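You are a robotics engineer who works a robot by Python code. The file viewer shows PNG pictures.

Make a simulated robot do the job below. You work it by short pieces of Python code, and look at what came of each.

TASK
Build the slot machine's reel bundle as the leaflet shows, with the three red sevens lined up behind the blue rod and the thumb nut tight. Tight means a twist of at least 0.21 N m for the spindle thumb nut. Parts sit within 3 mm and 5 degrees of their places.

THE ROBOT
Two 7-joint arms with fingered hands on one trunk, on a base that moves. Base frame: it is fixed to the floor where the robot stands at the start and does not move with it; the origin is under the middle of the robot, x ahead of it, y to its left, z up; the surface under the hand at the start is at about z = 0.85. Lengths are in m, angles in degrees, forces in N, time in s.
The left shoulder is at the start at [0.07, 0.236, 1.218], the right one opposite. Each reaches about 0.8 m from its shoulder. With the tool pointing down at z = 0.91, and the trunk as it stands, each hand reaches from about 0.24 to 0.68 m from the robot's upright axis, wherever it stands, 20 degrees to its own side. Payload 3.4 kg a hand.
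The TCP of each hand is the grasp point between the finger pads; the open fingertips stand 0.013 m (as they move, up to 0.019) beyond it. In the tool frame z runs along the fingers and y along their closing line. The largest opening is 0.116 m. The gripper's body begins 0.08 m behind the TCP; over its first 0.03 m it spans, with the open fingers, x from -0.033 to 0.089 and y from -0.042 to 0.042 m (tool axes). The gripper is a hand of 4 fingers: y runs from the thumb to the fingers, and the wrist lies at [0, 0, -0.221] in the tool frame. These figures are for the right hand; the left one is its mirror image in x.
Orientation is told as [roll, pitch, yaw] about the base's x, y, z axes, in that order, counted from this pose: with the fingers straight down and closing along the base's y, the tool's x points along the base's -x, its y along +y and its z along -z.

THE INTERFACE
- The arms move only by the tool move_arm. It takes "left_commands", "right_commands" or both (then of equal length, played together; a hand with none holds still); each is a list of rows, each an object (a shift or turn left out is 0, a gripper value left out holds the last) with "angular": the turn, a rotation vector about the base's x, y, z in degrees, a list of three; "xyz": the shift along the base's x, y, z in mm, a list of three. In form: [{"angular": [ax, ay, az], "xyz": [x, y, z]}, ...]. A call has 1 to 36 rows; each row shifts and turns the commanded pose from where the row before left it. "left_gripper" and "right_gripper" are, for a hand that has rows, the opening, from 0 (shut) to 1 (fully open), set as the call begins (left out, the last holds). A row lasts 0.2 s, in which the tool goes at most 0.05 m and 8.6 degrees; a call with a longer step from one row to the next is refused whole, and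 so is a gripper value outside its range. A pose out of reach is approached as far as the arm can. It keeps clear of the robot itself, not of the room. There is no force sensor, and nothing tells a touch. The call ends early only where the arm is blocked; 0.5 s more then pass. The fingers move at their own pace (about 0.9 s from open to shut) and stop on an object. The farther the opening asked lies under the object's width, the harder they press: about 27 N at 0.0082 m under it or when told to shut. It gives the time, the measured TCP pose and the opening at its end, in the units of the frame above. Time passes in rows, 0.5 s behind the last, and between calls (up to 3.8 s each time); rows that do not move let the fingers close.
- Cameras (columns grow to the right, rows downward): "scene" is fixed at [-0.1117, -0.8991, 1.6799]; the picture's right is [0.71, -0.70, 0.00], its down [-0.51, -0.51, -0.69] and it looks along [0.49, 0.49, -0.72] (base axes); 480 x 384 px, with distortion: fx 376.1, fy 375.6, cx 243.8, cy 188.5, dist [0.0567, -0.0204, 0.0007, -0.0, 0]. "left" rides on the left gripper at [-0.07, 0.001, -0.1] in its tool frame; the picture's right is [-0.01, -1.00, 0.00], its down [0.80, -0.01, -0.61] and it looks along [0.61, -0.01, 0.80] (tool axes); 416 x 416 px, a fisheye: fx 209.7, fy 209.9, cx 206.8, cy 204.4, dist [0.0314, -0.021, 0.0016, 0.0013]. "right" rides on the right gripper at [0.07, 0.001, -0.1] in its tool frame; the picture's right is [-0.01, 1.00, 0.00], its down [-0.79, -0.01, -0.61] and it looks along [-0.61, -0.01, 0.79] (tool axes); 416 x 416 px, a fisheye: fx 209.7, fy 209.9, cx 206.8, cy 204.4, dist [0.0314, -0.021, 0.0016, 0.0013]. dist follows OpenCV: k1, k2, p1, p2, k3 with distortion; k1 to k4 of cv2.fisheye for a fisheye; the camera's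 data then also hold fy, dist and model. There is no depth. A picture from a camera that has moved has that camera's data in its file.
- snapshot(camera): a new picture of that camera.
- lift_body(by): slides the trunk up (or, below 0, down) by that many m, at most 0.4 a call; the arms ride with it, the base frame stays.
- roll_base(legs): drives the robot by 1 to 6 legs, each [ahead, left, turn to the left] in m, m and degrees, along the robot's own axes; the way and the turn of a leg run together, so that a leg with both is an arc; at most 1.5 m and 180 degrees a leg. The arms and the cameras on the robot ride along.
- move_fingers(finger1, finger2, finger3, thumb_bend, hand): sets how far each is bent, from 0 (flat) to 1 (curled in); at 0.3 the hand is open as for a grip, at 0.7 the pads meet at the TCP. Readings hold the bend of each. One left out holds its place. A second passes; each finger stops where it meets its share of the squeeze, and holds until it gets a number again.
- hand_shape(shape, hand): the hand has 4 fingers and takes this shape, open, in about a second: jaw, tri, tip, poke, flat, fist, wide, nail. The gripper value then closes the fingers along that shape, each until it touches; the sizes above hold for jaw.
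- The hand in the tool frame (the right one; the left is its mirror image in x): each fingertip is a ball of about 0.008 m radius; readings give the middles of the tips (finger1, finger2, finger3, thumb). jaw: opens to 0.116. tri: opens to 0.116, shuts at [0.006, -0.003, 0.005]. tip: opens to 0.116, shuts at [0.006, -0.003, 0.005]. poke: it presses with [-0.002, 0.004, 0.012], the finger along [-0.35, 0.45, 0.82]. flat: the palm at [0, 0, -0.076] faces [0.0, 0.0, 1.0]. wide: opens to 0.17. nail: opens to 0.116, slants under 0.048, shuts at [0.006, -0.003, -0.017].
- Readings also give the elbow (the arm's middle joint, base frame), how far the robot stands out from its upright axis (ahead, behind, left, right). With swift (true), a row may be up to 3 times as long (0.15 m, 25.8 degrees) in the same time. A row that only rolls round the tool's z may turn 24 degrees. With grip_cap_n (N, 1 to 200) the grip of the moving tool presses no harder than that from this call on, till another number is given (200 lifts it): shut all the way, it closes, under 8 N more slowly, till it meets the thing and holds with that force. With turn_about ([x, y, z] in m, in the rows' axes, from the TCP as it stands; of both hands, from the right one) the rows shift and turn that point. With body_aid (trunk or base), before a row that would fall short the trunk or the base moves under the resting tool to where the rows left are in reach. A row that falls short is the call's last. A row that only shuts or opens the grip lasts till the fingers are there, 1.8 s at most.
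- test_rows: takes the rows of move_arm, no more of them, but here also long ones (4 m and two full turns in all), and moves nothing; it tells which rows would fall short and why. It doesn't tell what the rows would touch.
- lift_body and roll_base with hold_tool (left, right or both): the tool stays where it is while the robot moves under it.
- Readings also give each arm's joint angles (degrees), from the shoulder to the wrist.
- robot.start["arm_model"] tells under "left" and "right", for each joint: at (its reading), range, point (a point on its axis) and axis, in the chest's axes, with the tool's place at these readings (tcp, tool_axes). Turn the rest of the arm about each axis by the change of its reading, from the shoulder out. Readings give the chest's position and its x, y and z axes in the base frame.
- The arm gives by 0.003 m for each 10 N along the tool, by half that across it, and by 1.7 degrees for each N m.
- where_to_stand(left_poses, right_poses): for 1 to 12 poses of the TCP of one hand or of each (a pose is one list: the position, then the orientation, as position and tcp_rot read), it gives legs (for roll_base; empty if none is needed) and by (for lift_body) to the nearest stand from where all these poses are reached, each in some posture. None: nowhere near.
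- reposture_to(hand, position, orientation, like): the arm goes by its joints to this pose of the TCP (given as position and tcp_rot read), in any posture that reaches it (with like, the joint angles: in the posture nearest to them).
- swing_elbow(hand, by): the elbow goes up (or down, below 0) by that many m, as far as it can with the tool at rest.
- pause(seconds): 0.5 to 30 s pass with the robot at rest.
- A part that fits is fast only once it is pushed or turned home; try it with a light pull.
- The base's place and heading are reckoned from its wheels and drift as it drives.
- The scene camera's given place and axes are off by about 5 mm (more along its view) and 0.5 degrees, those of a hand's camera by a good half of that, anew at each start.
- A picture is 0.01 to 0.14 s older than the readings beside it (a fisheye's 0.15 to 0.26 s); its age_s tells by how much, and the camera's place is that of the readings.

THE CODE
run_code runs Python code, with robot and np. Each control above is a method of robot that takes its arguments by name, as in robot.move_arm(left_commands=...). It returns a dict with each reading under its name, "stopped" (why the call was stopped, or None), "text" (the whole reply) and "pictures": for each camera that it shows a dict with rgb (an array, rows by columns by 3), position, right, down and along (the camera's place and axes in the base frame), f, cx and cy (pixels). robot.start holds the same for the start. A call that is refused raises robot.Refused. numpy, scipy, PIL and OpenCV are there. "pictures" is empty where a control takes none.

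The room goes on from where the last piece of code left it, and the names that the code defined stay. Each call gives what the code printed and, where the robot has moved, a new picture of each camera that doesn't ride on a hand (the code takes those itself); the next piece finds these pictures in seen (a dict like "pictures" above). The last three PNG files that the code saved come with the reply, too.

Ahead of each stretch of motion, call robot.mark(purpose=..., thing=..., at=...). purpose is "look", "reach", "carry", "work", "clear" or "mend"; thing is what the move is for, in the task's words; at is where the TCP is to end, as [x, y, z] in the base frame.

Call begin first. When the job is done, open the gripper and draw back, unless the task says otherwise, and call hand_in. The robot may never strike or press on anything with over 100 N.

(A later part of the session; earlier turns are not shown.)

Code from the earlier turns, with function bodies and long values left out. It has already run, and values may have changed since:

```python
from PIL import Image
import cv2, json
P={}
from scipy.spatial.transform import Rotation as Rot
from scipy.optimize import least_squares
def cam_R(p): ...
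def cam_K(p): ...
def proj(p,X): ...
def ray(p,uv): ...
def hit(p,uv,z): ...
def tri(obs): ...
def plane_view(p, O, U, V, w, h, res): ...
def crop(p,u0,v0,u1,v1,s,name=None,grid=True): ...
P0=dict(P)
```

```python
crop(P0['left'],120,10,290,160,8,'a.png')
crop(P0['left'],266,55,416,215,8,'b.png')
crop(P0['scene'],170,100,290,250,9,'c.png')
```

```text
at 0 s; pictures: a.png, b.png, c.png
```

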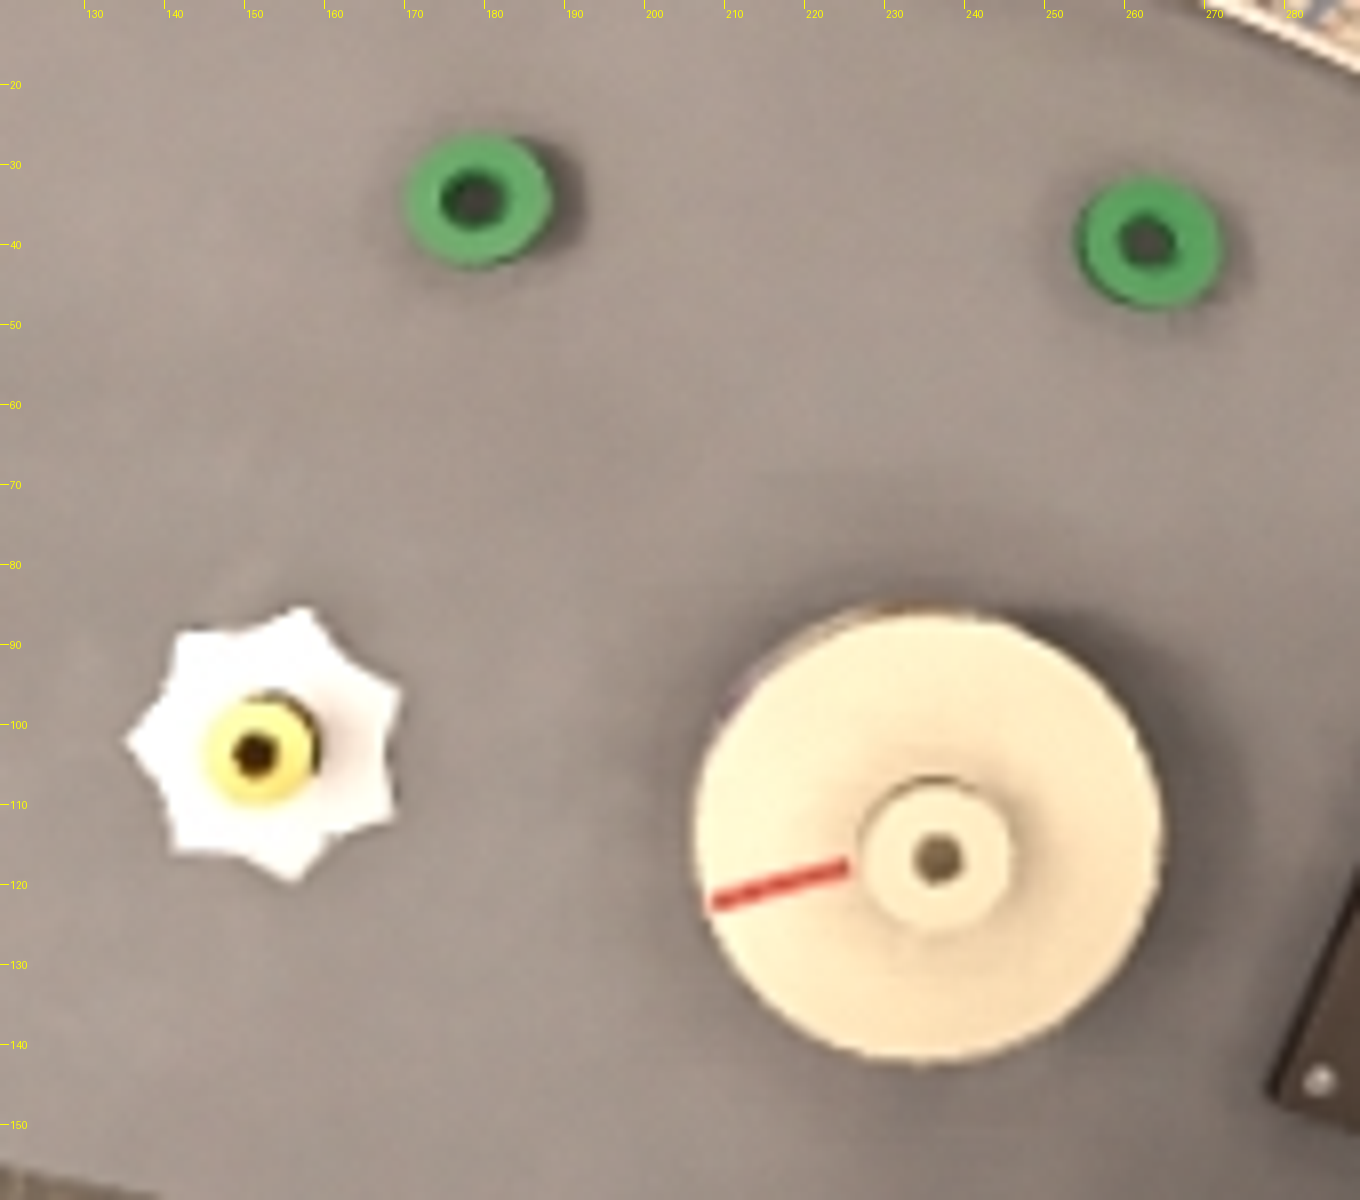

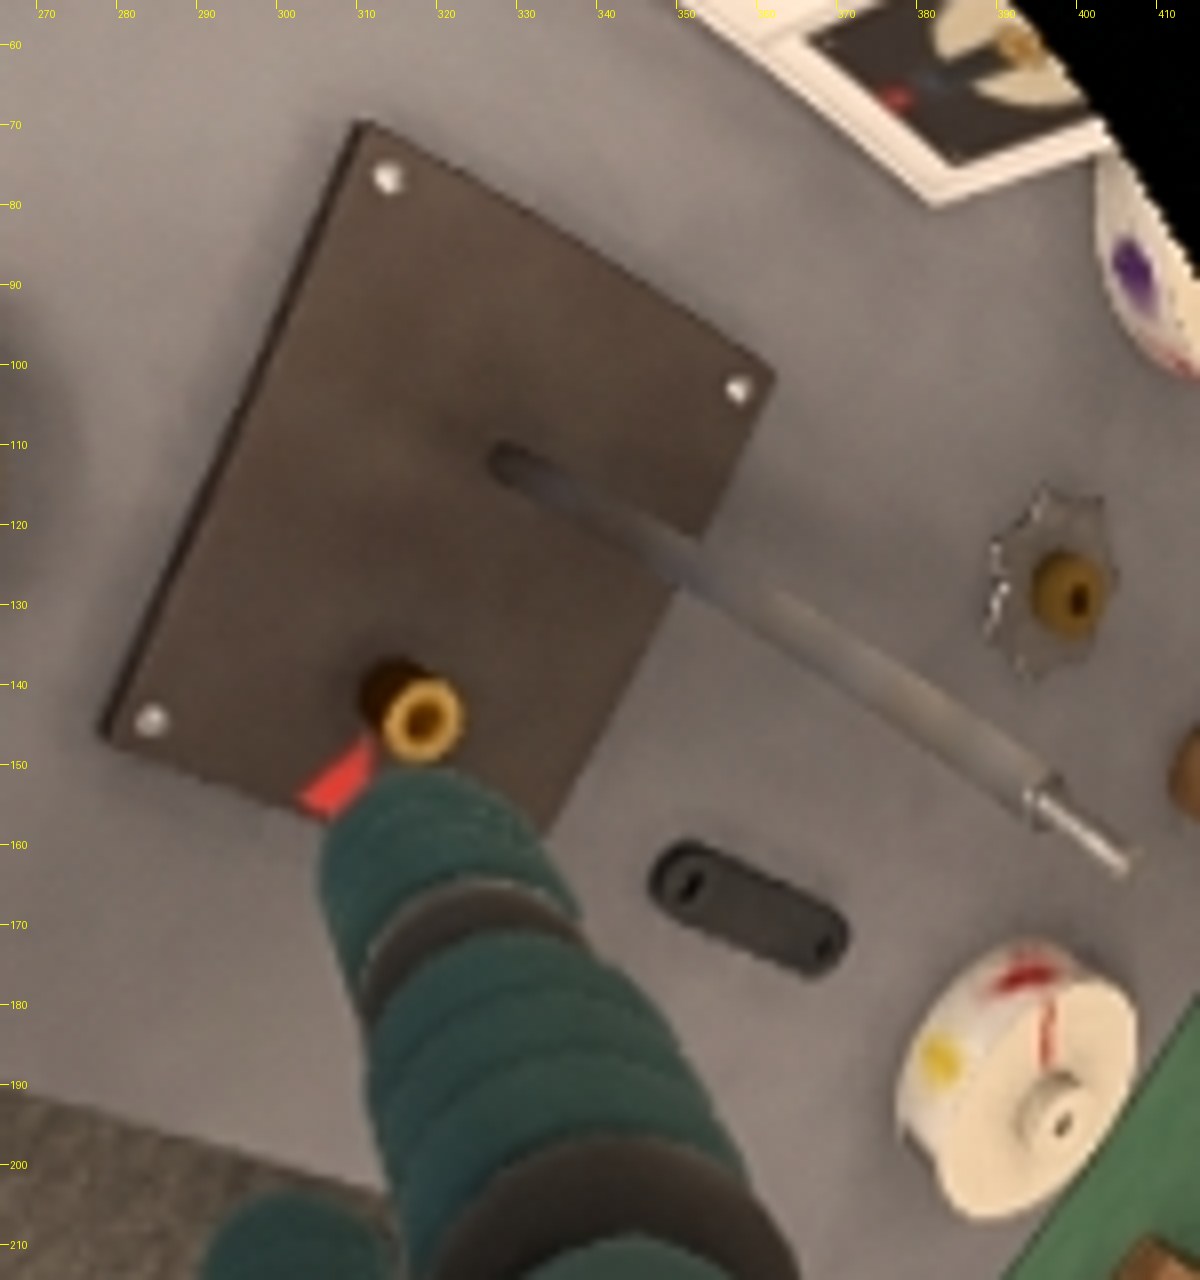

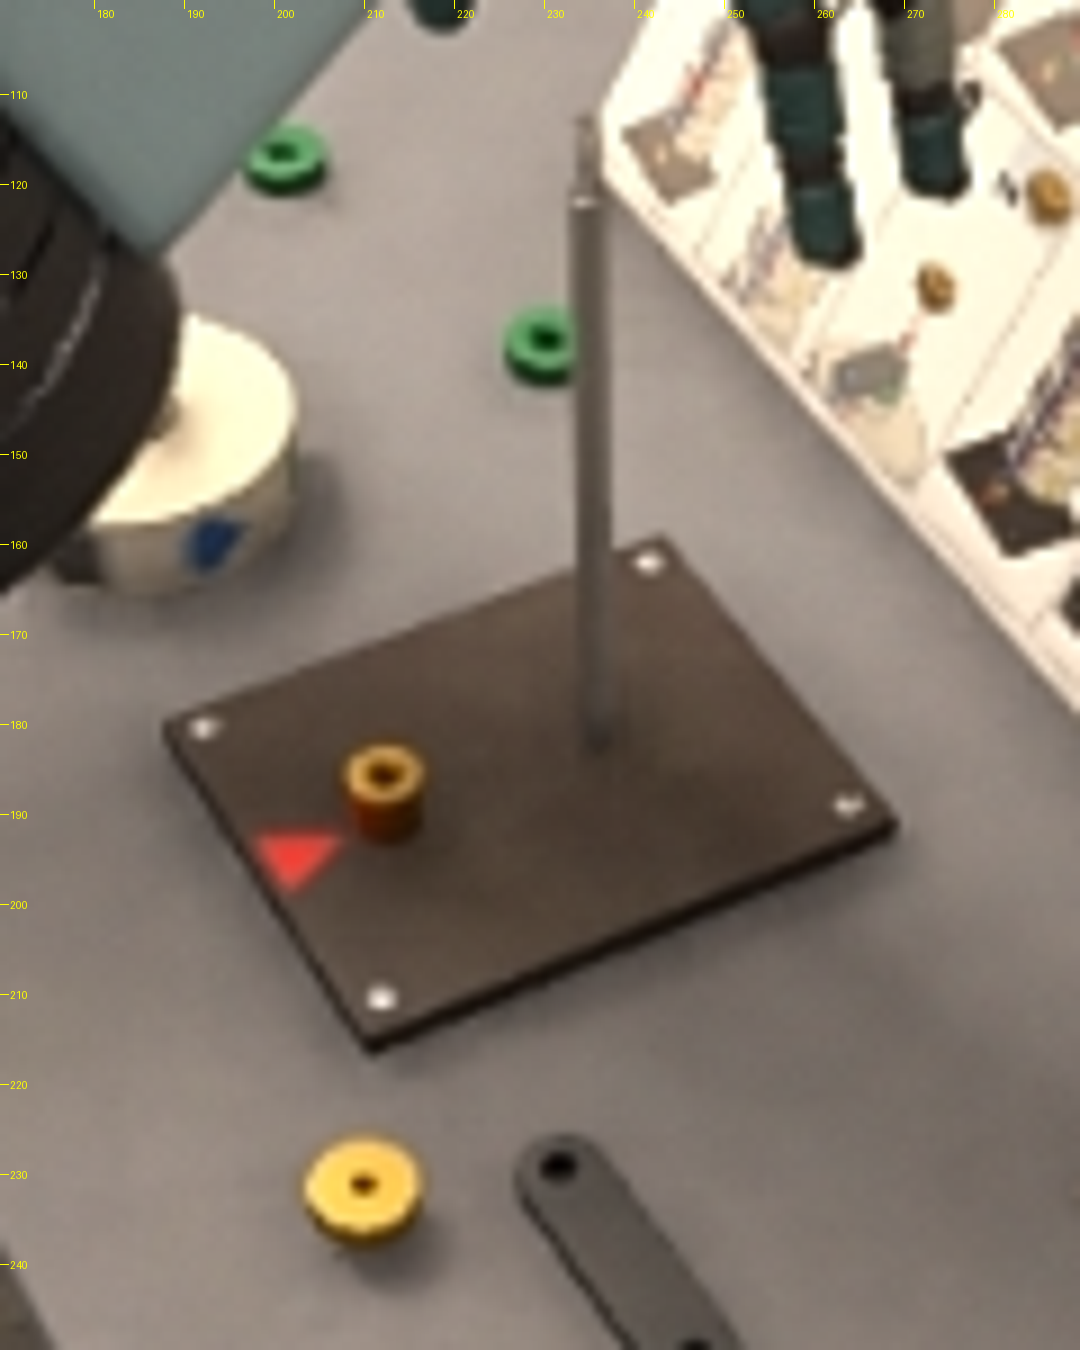

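```python
def pc(u0,v0,s): return lambda x,y:(u0+x/s-.5,v0+y/s-.5)
Ra=pc(40,10,6);Rb=pc(200,40,6);Sa=pc(170,100,5);Sb=pc(170,100,9);La=pc(120,10,8);Lb=pc(266,55,8)
PICS={'S0':('scene',P0['scene']),'L0':('left',P0['left']),'R0':('right',P0['right'])}
OBS=[]
def ob(pic,name,uv,s=0.4): OBS.append((pic,name,np.array(uv,float),s))
for n,uv in dict(reelA=Ra(241,245),nut=Ra(1016,181),link1=Ra(689,295),link2=Ra(921,328),star1=Ra(549,732),star2=Ra(206,959),reelB=Ra(523,1125),sFR=Ra(1042,793),
   sNR=Rb(222,161),sNL=Rb(586,297),sock=Rb(396,327),reelC=Rb(884,540),star3=Rb(1107,613),g2=Rb(926,860)).items(): ob('R0',n,uv)
ob('R0','rodb',Ra(190,660),1); ob('R0','tip',Rb(537,903),1); ob('R0','sbase',Rb(302,520),1); ob('R0','rodt',(27/3-.5,487/3-.5),1)
for n,uv in dict(reelA=Sa(537,946),nut=Sa(202,658),link2=Sa(311,648),link1=Sa(386,751),star1=Sa(675,651),star2=Sa(1069,770),reelB=Sa(904,492),
   sNL=Sb(204,727),sFL=Sb(648,562),sFR=Sb(848,805),sNR=Sb(381,998),sock=Sb(384,774),g1=Sb(546,339),g2=Sb(282,153)).items(): ob('S0',n,uv)
ob('S0','rodb',Sa(838,862),1);ob('S0','rodt',Sa(931,590),1);ob('S0','tip',Sb(586,120),1);ob('S0','shoulder',Sb(586,198),1);ob('S0','sbase',Sb(598,740),1)
for n,uv in dict(g2=La(473,200),g1=La(1147,241),star3=La(255,754),reelC=La(938,859),sFL=Lb(388,177),sFR=Lb(738,388),sNL=Lb(151,720),sock=Lb(423,719),star1=Lb(1079,599),link2=Lb(689,886),link1=Lb(824,944),reelA=Lb(1063,1125)).items(): ob('L0',n,uv)
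ob('L0','tip',Lb(1125,862),1);ob('L0','shoulder',Lb(1040,803),1);ob('L0','sbase',Lb(508,463),1)
def corr(p,d):
    # d: 3 shifts (m, camera axes), 3 turns (rad, camera axes)
    R=cam_R(p); U,_,Vt=np.linalg.svd(R); R=U@Vt
    q=dict(p); q['position']=p['position']+R.T@d[:3]
    R2=Rot.from_rotvec(d[3:6]).as_matrix().T@R
    q['right'],q['down'],q['along']=R2
    return q
CAL={'scene':np.zeros(6),'left':np.zeros(6),'right':np.zeros(6)}
def bundle(extra=None,verbose=True,posesig=(0.0004,0.001)):
    names=sorted({o[1] for o in OBS if sum(1 for q in OBS if q[1]==o[1])>1})
    X0={n:tri([(corr(PICS[o[0]][1],CAL[PICS[o[0]][0]]),o[2]) for o in OBS if o[1]==n])[0] for n in names}
    cams=['scene','left','right']; hp=[k for k in PICS if PICS[k][0]!='scene' and any(o[0]==k for o in OBS)]
    x0=np.concatenate([CAL[c] for c in cams]+[np.zeros(6) for k in hp]+[X0[n] for n in names])
    sig={'scene':np.array([.004,.004,.007,.007,.007,.007]),'left':np.array([.002,.002,.003,.004,.004,.004]),'right':np.array([.002,.002,.003,.004,.004,.004])}
    ps=np.array([posesig[0]]*3+[posesig[1]]*3)
    def unpack(x):
        C={c:x[6*i:6*i+6] for i,c in enumerate(cams)}
        H={k:x[18+6*i:24+6*i] for i,k in enumerate(hp)}
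        o=18+6*len(hp)
        X={n:x[o+3*i:o+3*i+3] for i,n in enumerate(names)}
        return C,H,X
    grp={k:[o for o in OBS if o[0]==k and o[1] in names] for k in PICS}
    def res(x):
        C,H,X=unpack(x); r=[]
        for k,g in grp.items():
            if not g: continue
            q=corr(PICS[k][1],C[PICS[k][0]]+H.get(k,0))
            r.append(((proj(q,np.array([X[o[1]] for o in g]))-np.array([o[2] for o in g]))/np.array([o[3] for o in g])[:,None]).ravel())
        for c in cams: r.append(C[c]/sig[c])
        for k in hp: r.append(H[k]/ps)
        if extra: r.append(np.array(extra(X)))
        return np.concatenate(r)
    s=least_squares(res,x0,x_scale=0.001,loss='soft_l1',f_scale=2)
    C,H,X=unpack(s.x)
    cov=np.linalg.inv(s.jac.T@s.jac); sd=np.sqrt(np.diag(cov)); _,_,SX=unpack(sd)
    if verbose:
        for c in cams: print(c,np.round(C[c][:3]*1000,1),np.round(np.degrees(C[c][3:]),2))
        for n in names:
            print(n,np.round(X[n],4),np.round(SX[n]*1000,1),[(o[0],)+tuple(np.round(proj(corr(PICS[o[0]][1],C[PICS[o[0]][0]]+H.get(o[0],0)),X[n])[0]-o[2],1).tolist()) for o in OBS if o[1]==n])
    return C,H,X
def ex(X):
    r=[]
    for a,b in [('sNL','sFL'),('sNL','sFR'),('sNL','sNR'),('reelA','reelB'),('reelA','reelC'),('star1','star2'),('star1','star3'),('g1','g2'),('link1','link2')]:
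        r.append((X[a][2]-X[b][2])/0.0003)
    for a,b in [('tip','sbase'),('tip','shoulder')]:
        r+=list((X[a][:2]-X[b][:2])/0.0003)
    return r
C,H,X=bundle(ex)
```

```text
scene [-1.4  2.2 -3.2] [-0.27 -0.2  -0.29]
left [ 0.7 -0.6  2.7] [-0.03 -0.1  -0.03]
right [ 0.8  1.6 -1.4] [-0.16  0.06  0.05]
g1 [ 0.5691 -0.1356  0.8546] [2.6 2.  4.1] [('S0', 0.1, 0.0), ('L0', -0.1, 0.1)]
g2 [0.5733 0.0289 0.8546] [2.7 2.7 4.1] [('R0', -0.2, 0.1), ('S0', -0.2, -0.1), ('L0', 0.0, 0.0)]
link1 [ 0.2832 -0.5058  0.853 ] [2.3 2.3 3.5] [('R0', 0.1, 0.0), ('S0', 0.1, 0.0), ('L0', 0.0, 0.1)]
link2 [ 0.3006 -0.4287  0.853 ] [2.2 2.  3.5] [('R0', -0.0, 0.0), ('S0', -0.2, 0.0), ('L0', 0.1, -0.1)]
nut [ 0.2504 -0.3971  0.8608] [2.3 2.  3.8] [('R0', 0.0, -0.0), ('S0', 0.0, 0.0)]
reelA [ 0.2375 -0.6491  0.895 ] [2.4 2.9 3.3] [('R0', -0.1, 0.0), ('S0', -0.1, 0.0), ('L0', -0.0, -0.2)]
reelB [ 0.5927 -0.6044  0.895 ] [3.  2.8 3.3] [('R0', -0.1, -0.1), ('S0', 0.0, -0.1)]
reelC [ 0.4077 -0.0858  0.895 ] [2.1 2.1 3.3] [('R0', 0.0, -0.1), ('L0', 0.0, -0.1)]
rodb [ 0.3855 -0.7141  0.8738] [3.2 3.7 4.9] [('R0', 0.0, -0.0), ('S0', 0.0, -0.0)]
rodt [ 0.3861 -0.7142  1.0833] [2.7 3.5 3.2] [('R0', 0.0, -0.1), ('S0', 0.1, -0.1)]
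sFL [ 0.5076 -0.2549  0.8562] [2.4 1.9 3.4] [('S0', 0.1, -0.0), ('L0', -0.0, 0.0)]
sFR [ 0.4714 -0.3883  0.8562] [2.3 2.  3.4] [('R0', 0.1, 0.1), ('S0', 0.0, 0.1), ('L0', 0.0, 0.1)]
sNL [ 0.3405 -0.2092  0.8562] [2.2 1.8 3.4] [('R0', 0.1, -0.0), ('S0', 0.0, 0.1), ('L0', 0.1, -0.0)]
sNR [ 0.3045 -0.3426  0.8562] [2.2 1.9 3.4] [('R0', 0.0, -0.0), ('S0', 0.1, 0.0)]
sbase [ 0.4326 -0.3076  0.8572] [2.  1.8 4.4] [('R0', 0.4, -0.1), ('S0', 0.0, -0.1), ('L0', -0.3, -0.0)]
shoulder [ 0.4326 -0.3076  1.0838] [2.  1.8 2.8] [('S0', 0.1, -0.3), ('L0', 0.2, -0.5)]
sock [ 0.3567 -0.2858  0.8787] [2.1 1.8 3.4] [('R0', -0.0, 0.1), ('S0', -0.0, 0.0), ('L0', -0.0, 0.1)]
star1 [ 0.4375 -0.5726  0.8602] [2.3 2.6 3.6] [('R0', -0.0, 0.1), ('S0', 0.0, 0.0), ('L0', -0.2, 0.1)]
star2 [ 0.5229 -0.7606  0.8602] [2.9 3.6 3.6] [('R0', -0.1, 0.0), ('S0', -0.0, -0.1)]
star3 [0.4298 0.0895 0.8602] [2.4 3.1 3.6] [('R0', 0.1, -0.1), ('L0', 0.0, -0.1)]
tip [ 0.4326 -0.3076  1.1096] [2.  1.8 2.5] [('R0', -0.2, -0.3), ('S0', -0.1, 0.2), ('L0', 0.3, 0.4)]
at 0 s; pictures: none, as the robot has not moved
```

```python
CAL.update(C)
def cp(p,cam): return corr(p,CAL[cam])
S0,L0,R0=cp(P0['scene'],'scene'),cp(P0['left'],'left'),cp(P0['right'],'right')
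from PIL import ImageDraw
def top(p,c,z,half,res=0.0003,ticks=0.01):
    # up = +x, left = +y
    im=Image.fromarray(plane_view(p,[c[0]+half,c[1]+half,z],[0,-1,0],[-1,0,0],2*half,2*half,res))
    d=ImageDraw.Draw(im); n=half/res
    for k in range(-int(half/ticks),int(half/ticks)+1):
        q=n+k*ticks/res
        d.line([q,n-3,q,n+3],fill=(0,255,255)); d.line([n-3,q,n+3,q],fill=(0,255,255))
    return im
def side(p,c,half_w,z0,z1,res=0.0003,ticks=0.01):
    # vertical plane through c facing the camera
    v=np.array(c[:2])-p['position'][:2]; v/=np.linalg.norm(v); U=np.array([v[1],-v[0],0])
    O=np.array([c[0],c[1],z1])-U*half_w
    im=Image.fromarray(plane_view(p,O,U,[0,0,-1],2*half_w,z1-z0,res))
    d=ImageDraw.Draw(im)
    for z in np.arange(np.ceil(z0/ticks)*ticks,z1,ticks):
        y=(z1-z)/res; d.line([0,y,8,y],fill=(0,255,255)); d.text((10,y-5),'%.3f'%z,fill=(0,255,255))
    for k in range(-int(half_w/ticks),int(half_w/ticks)+1):
        x=(half_w+k*ticks)/res; d.line([x,0,x,8],fill=(0,255,255))
    return im
def sheet(ims,name,cols=3):
    w=max(i.width for i in ims);h=max(i.height for i in ims);rows=(len(ims)+cols-1)//cols
    S=Image.new('RGB',(w*min(cols,len(ims)),h*rows))
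    for k,i in enumerate(ims): S.paste(i,((k%cols)*w,(k//cols)*h))
    S.save(name)
def circ(c,r,z,n=90):
    a=np.linspace(0,2*np.pi,n); return np.stack([c[0]+r*np.cos(a),c[1]+r*np.sin(a),np.full(n,z)],1)
def overlay(p,center,rad,s,curves):
    u,v=proj(p,center)[0]; u0,v0=int(u-rad),int(v-rad)
    im=crop(p,u0,v0,u0+2*rad,v0+2*rad,s,None,False); d=ImageDraw.Draw(im)
    for cv in curves:
        q=(proj(p,cv)-[u0,v0]+.5)*s
        for x,y in q: d.ellipse([x-.7,y-.7,x+.7,y+.7],fill=(255,0,255))
    return im
sheet([top(L0,X['g1'],X['g1'][2],0.04,0.0002),top(L0,X['star3'],X['star3'][2],0.04,0.0002),top(R0,X['nut'],X['nut'][2],0.04,0.0002),
       top(R0,X['sock'],X['sock'][2],0.04,0.0002),top(L0,X['reelC'],X['reelC'][2],0.04,0.0002),top(R0,X['star1'],X['star1'][2],0.04,0.0002)],'a.png')
sheet([top(L0,X['reelC'],0.885,0.07),top(R0,X['reelA'],0.885,0.07),top(S0,X['reelA'],0.885,0.07),top(R0,(X['link1']+X['link2'])/2,0.853,0.07),top(S0,(X['link1']+X['link2'])/2,0.853,0.07),top(R0,X['reelB'],0.885,0.07)],'b.png')
sheet([side(S0,X['tip'],0.03,1.0,1.13,0.0002),side(L0,X['tip'],0.03,1.0,1.13,0.0002),side(R0,X['tip'],0.03,1.0,1.13,0.0002),side(S0,X['rodt'],0.03,1.0,1.13,0.0002),side(R0,X['rodt'],0.03,1.0,1.13,0.0002)],'c.png',5)
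```

```text
at 0 s; pictures: a.png, b.png, c.png
```

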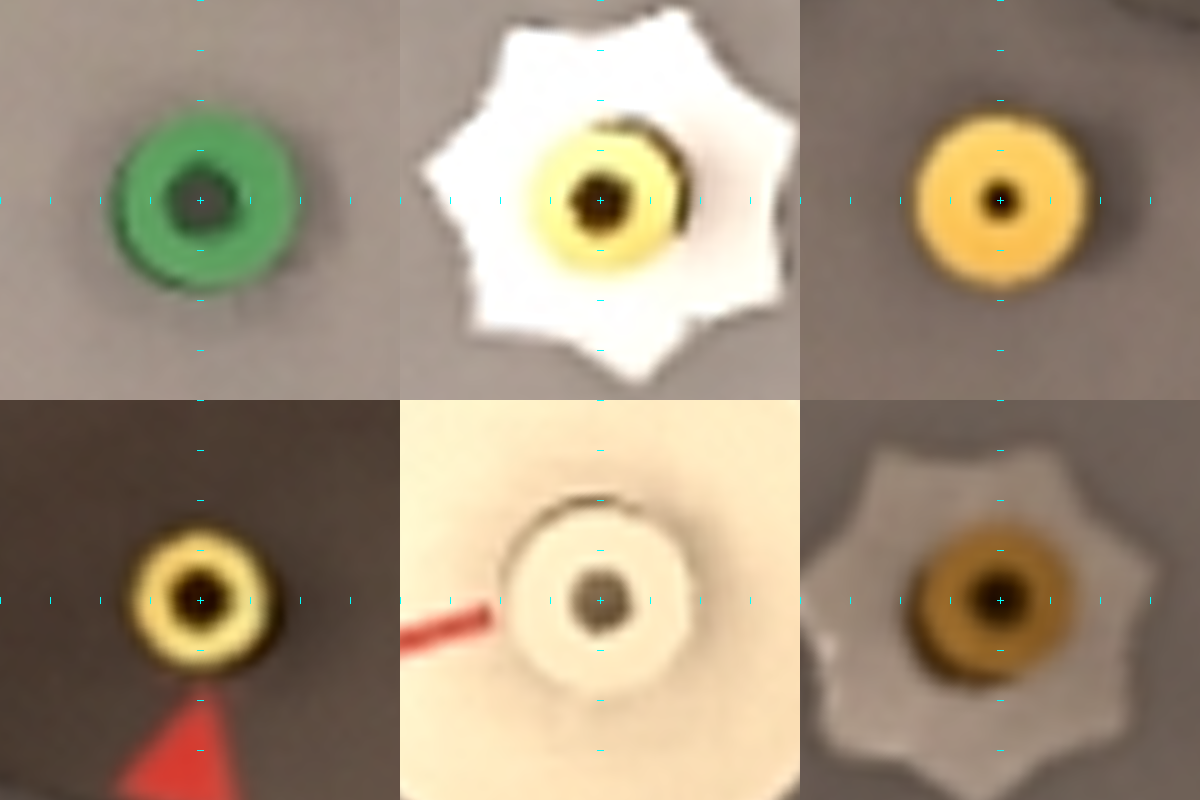

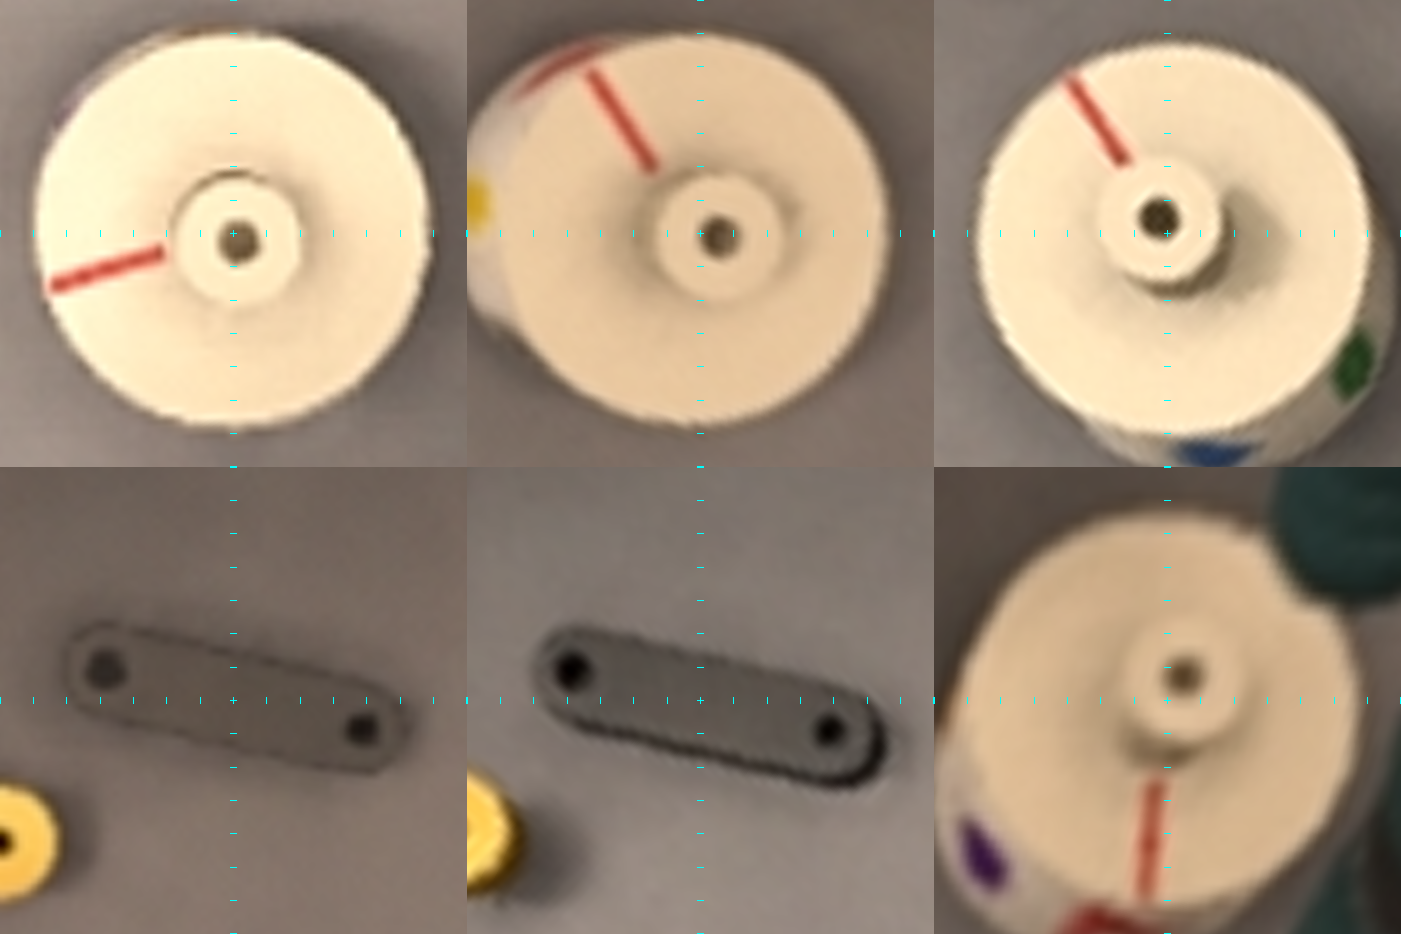

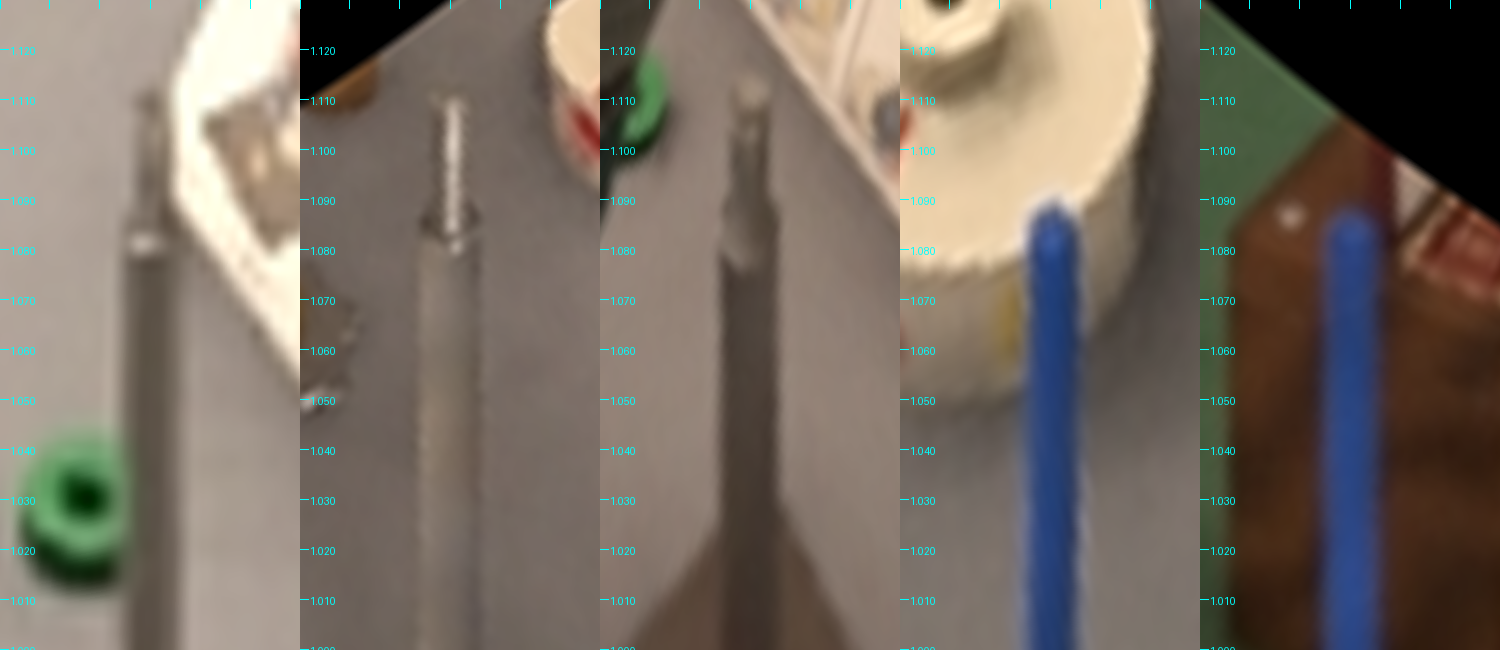

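```python
def ov(p,c,rad,s,lst): return overlay(p,c,rad,s,[circ(c,r,z,int(30+r*1500)) for r,z in lst])
zt=0.843
A=[ov(S0,X['reelA'],36,7,[(0.019,0.895),(0.019,0.882),(0.059,0.882),(0.059,zt)]),
   ov(S0,X['reelB'],36,7,[(0.019,0.895),(0.019,0.882),(0.059,0.882),(0.059,zt)]),
   ov(R0,X['reelA'],36,7,[(0.019,0.895),(0.019,0.882),(0.059,0.882),(0.059,zt)]),
   ov(R0,X['reelC'],36,7,[(0.019,0.895),(0.019,0.882),(0.059,0.882),(0.059,zt)]),
   ov(S0,X['rodb'],18,14,[(0.02,0.8738),(0.02,zt)]),
   ov(R0,X['rodb'],18,14,[(0.02,0.8738),(0.02,zt)])]
sheet(A,'a.png')
B=[ov(S0,X['g1'],12,20,[(0.0175,0.8546),(0.0175,zt)]),ov(S0,X['nut'],12,20,[(0.017,0.8608),(0.017,0.852),(0.008,zt)]),ov(S0,X['star1'],20,12,[(0.015,0.8602),(0.015,0.847),(0.038,0.847)]),
   ov(S0,X['sock'],12,20,[(0.0135,0.8787),(0.0135,0.855)]),ov(S0,X['link1'],12,20,[(0.013,0.853),(0.013,zt)]),ov(R0,X['star3'],20,12,[(0.015,0.8602),(0.015,0.847),(0.038,0.847)])]
sheet(B,'b.png')
```

```text
at 0 s; pictures: a.png, b.png
```

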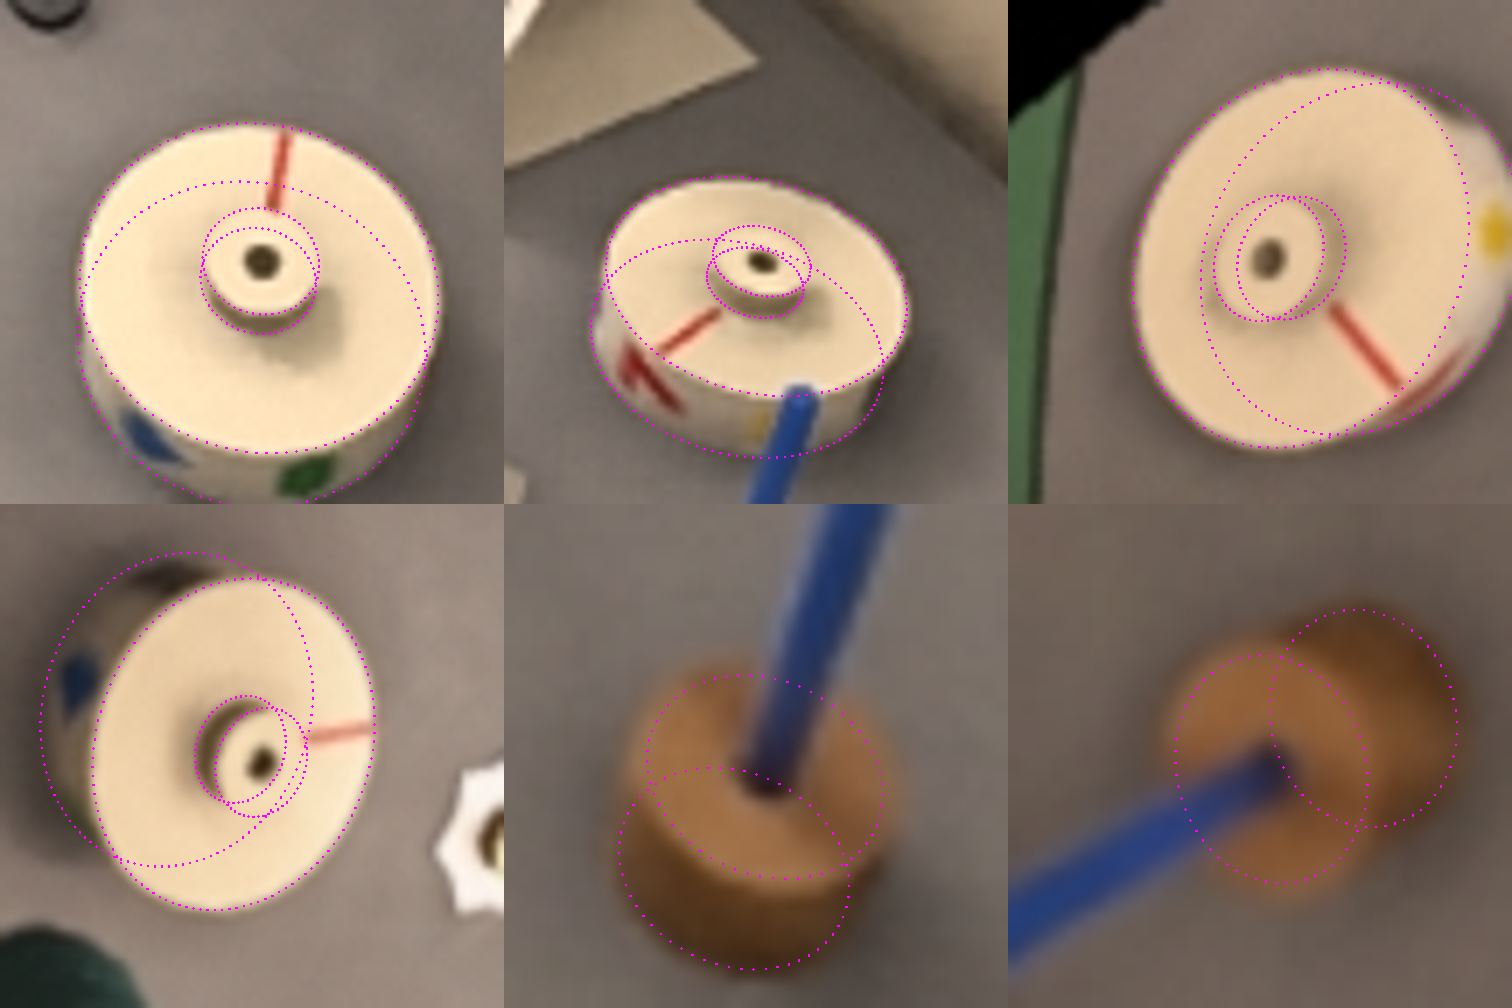

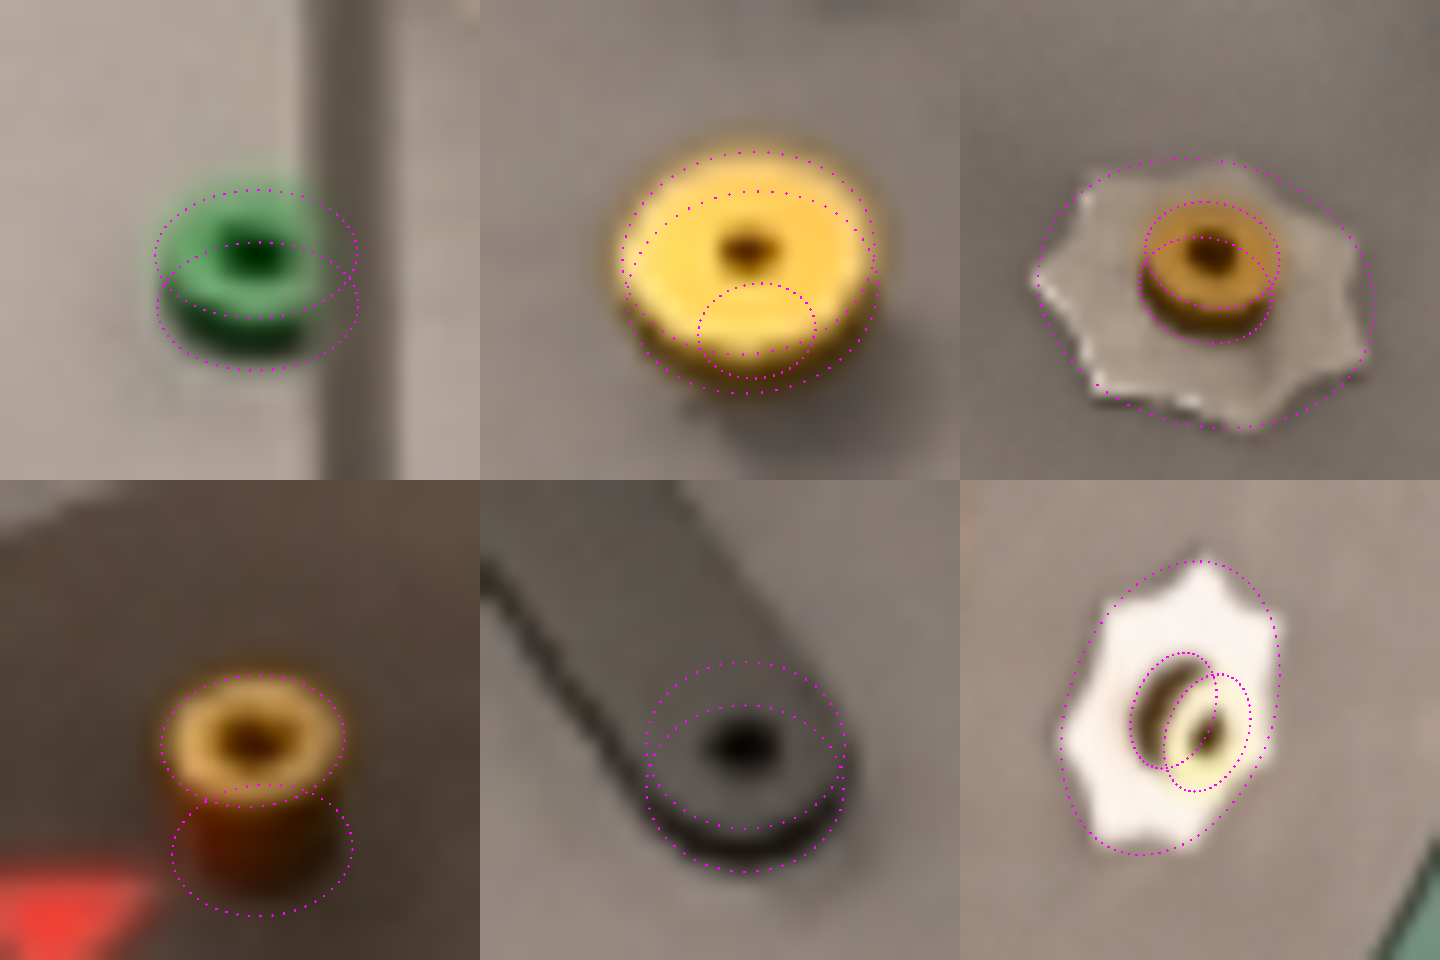

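```python
r=robot.snapshot(camera='right'); print(r['text'])
R00=np.diag([-1.,1,-1])
def rpy2R(a): return Rot.from_euler('xyz',a,degrees=True).as_matrix()@R00
def R2rpy(R): return Rot.from_matrix(R@R00).as_euler('xyz',degrees=True)
def lean(hand,phi,th):
    f,t=np.radians(phi),np.radians(th); u=np.array([np.cos(f),np.sin(f),0]); k=np.array([0,0,1.])
    z=-(np.sin(t)*u+np.cos(t)*k); c=np.cos(t)*u-np.sin(t)*k
    x=c if hand=='right' else -c
    return np.stack([x,np.cross(z,x),z],1)
def row(p0,R0,p1,R1):
    return {'xyz':[float(v) for v in (np.array(p1)-p0)*1000],'angular':[float(v) for v in Rot.from_matrix(R1@R0.T).as_rotvec(degrees=True)]}
st=robot.start
CMD={h:(np.array(st[h+'_position']),rpy2R(st[h+'_tcp_rot'])) for h in('left','right')}
def test(hand,wps):
    p,R=CMD[hand]; rows=[]
    for q,Q in wps: rows.append(row(p,R,q,Q)); p,R=np.array(q),Q
    try:
        r=robot.test_rows(**{hand+'_commands':rows}); return r['text']
    except Exception as e: return 'refused '+str(e)
SP=X['tip'].copy()
def at(n,z): return np.array([X[n][0],X[n][1],z])
print(test('left',[([0.48,-0.08,1.1],lean('left',75,20)),(at('g1',0.92),lean('left',150,40)),(at('g1',0.855),lean('left',150,40)),(at('g1',0.92),lean('left',150,40)),(at('tip',1.14),lean('left',135,40)),(at('tip',0.865),lean('left',135,40))]))
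print(test('right',[(at('star1',0.92),lean('right',180,40)),(at('star1',0.855),lean('right',180,40)),(at('tip',1.14),lean('right',200,40)),(at('tip',0.875),lean('right',200,40))]))
print(test('right',[(at('star2',0.92),lean('right',150,40)),(at('star2',0.855),lean('right',150,40))]))
print(test('right',[(at('reelB',0.95),lean('right',180,40)),(at('reelB',0.89),lean('right',180,40))]))
```

```text
taken
left hand would fall short: row 5, 6 (row 5: the arm would meet the robot's body; short by 0.017 m and 1.0 degrees; no clear posture reaches the last pose from here; it does with the base -0.071 m ahead and -0.071 to the left; it does with the tool turned by [-13.0, -2.0, -7.0] degrees about the base axes; with body_aid the robot looks for a place from which the rows are in reach)
left fingertips at the last pose, as now bent (base frame): [[0.376, -0.346, 0.85], [0.397, -0.367, 0.874], [0.49, -0.273, 0.874], [0.47, -0.253, 0.85]]
every row is in reach
right fingertips at the last pose, as now bent (base frame): [[0.398, -0.25, 0.861], [0.425, -0.24, 0.885], [0.47, -0.364, 0.885], [0.443, -0.374, 0.861]]
right hand would fall short: row 2 (row 2: the arm is stretched; short by 0.033 m and 0.0 degrees; the last pose is in reach with the trunk moved by -0.05 m; with body_aid the robot looks for a place from which the rows are in reach)
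right fingertips at the last pose, as now bent (base frame): [[0.544, -0.698, 0.841], [0.57, -0.713, 0.865], [0.503, -0.827, 0.865], [0.478, -0.812, 0.841]]
right hand would fall short: row 2 (row 2: joint 1, 5 at its end (1 is at the shoulder); short by 0.056 m and 0.0 degrees; another posture of the arm reaches the last pose; with body_aid the robot looks for a place from which the rows are in reach)
right fingertips at the last pose, as now bent (base frame): [[0.58, -0.539, 0.876], [0.609, -0.539, 0.9], [0.609, -0.671, 0.9], [0.58, -0.671, 0.876]]
at 0 s; pictures: scene
```

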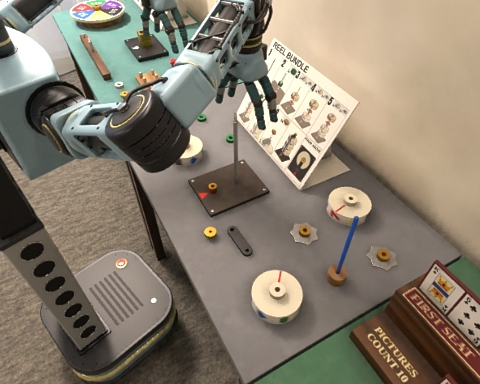

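```python
AM=st['arm_model']
def fk(hand,q,chest=(np.array([0.0026,-0.0025,1.2203]),np.eye(3))):
    m=AM[hand]; R=np.eye(3); t=np.zeros(3); pts=[]
    for i in range(7):
        a=np.array(m['axis'][i]); a=a/np.linalg.norm(a); p=np.array(m['point'][i])
        pts.append(R@p+t)
        Ri=Rot.from_rotvec(a*np.radians(q[i]-m['at'][i])).as_matrix()
        t=R@(p-Ri@p)+t; R=R@Ri
    tcp=R@np.array(m['tcp'])+t
    T=R@np.array(m['tool_axes']).T
    c,Cm=chest
    return Cm@tcp+c,Cm@T,np.array(pts)@Cm.T+c
for h in('left','right'):
    p,T,pts=fk(h,AM[h]['at']); print(p,pts, np.linalg.norm(pts[3]-pts[1]),np.linalg.norm(pts[5]-pts[3]))
    p,T,pts=fk(h,[0,0,0,0,0,0,0]); print('zero',np.round(p,3),np.round(T,2),np.round(pts,3))
# table corners, legs, leaflet
for n,uv in dict(frontleft=(130,160),frontright=(245,383),backright=(461,256)).items(): print(n,hit(S0,uv,0.845))
print('left cam corner',hit(L0,(96,150),0.845),hit(L0,(383,226),0.845))
print('leg foot',hit(S0,(160,258),0.0))
print('leaflet BR',tri([(S0,(230+565/8-.5,30+1288/8-.5)),(R0,(40+863/6-.5,10+973/6-.5)),(L0,(266+935/8-.5,55+207/8-.5))]))
print('leaflet TR',tri([(S0,(230+1033/8-.5,30+572/8-.5)),(R0,(479/3-.5,906/3-.5))]))
print('leaflet BL',hit(S0,(236,118),0.848))
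for uv in[(124/3,935/3),(360/3,750/3),(530/3,930/3),(280/3,1120/3)]: print('base top',hit(S0,uv,0.22))
print('display',hit(S0,(1050/3,1000/3),0.87),hit(S0,(1310/3,782/3),1.0))
```

```text
[ 0.4346 -0.0277  1.2131] [[ 0.0697  0.1686  1.2203]
 [ 0.0697  0.2355  1.2202]
 [ 0.1457  0.244   1.25  ]
 [ 0.3234  0.2358  1.3265]
 [ 0.3758  0.1589  1.3665]
 [ 0.4334 -0.0272  1.4345]
 [ 0.4337 -0.0273  1.3795]] 0.2750699365615951 0.30484914301995336
zero [0.072 0.234 0.422] [[ 0.  1.  0.]
 [ 1. -0. -0.]
 [-0.  0. -1.]] [[0.07  0.169 1.22 ]
 [0.07  0.235 1.22 ]
 [0.07  0.235 1.138]
 [0.099 0.235 0.947]
 [0.071 0.235 0.849]
 [0.071 0.235 0.643]
 [0.071 0.235 0.588]]
[ 0.3704 -0.4023  1.2084] [[ 0.0697 -0.1698  1.2208]
 [ 0.0697 -0.2367  1.2209]
 [ 0.0683 -0.3123  1.2526]
 [ 0.0914 -0.485   1.337 ]
 [ 0.1845 -0.4752  1.3757]
 [ 0.3696 -0.4017  1.4298]
 [ 0.3698 -0.4019  1.3748]] 0.2749599789060219 0.30487041509467594
zero [ 0.072 -0.238  0.423] [[ 0.  1.  0.]
 [ 1. -0. -0.]
 [-0.  0. -1.]] [[ 0.07  -0.17   1.221]
 [ 0.07  -0.237  1.221]
 [ 0.07  -0.237  1.139]
 [ 0.099 -0.237  0.948]
 [ 0.071 -0.237  0.85 ]
 [ 0.071 -0.238  0.644]
 [ 0.071 -0.238  0.589]]
frontleft [0.26090677 0.01526699 0.845     ]
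frontright [ 0.05822137 -0.72805041  0.845     ]
backright [ 0.6704672  -0.89903604  0.845     ]
left cam corner [0.32403164 0.25383997 0.845     ] [ 0.05289042 -0.73579733  0.845     ]
leg foot [3.35247446e-01 1.81715345e-01 2.22044605e-16]
leaflet BR (array([ 0.55119525, -0.46314434,  0.84867348]), [array([-0.32, -0.24]), array([-0.72,  0.02]), array([-0.29, -0.22])])
leaflet TR (array([ 0.69939441, -0.50216257,  1.11289577]), [array([-0.02,  0.07]), array([0.02, 0.09])])
leaflet BL [ 0.66587168 -0.0623548   0.848     ]
base top [-0.20781643  0.16622258  0.22      ]
base top [0.17160169 0.20408277 0.22      ]
base top [ 0.17944849 -0.21105311  0.22      ]
base top [-0.17699083 -0.19157424  0.22      ]
display [ 0.28402455 -0.82104516  0.87      ] [ 0.47761019 -0.87004787  1.        ]
at 0 s; pictures: none, as the robot has not moved
```

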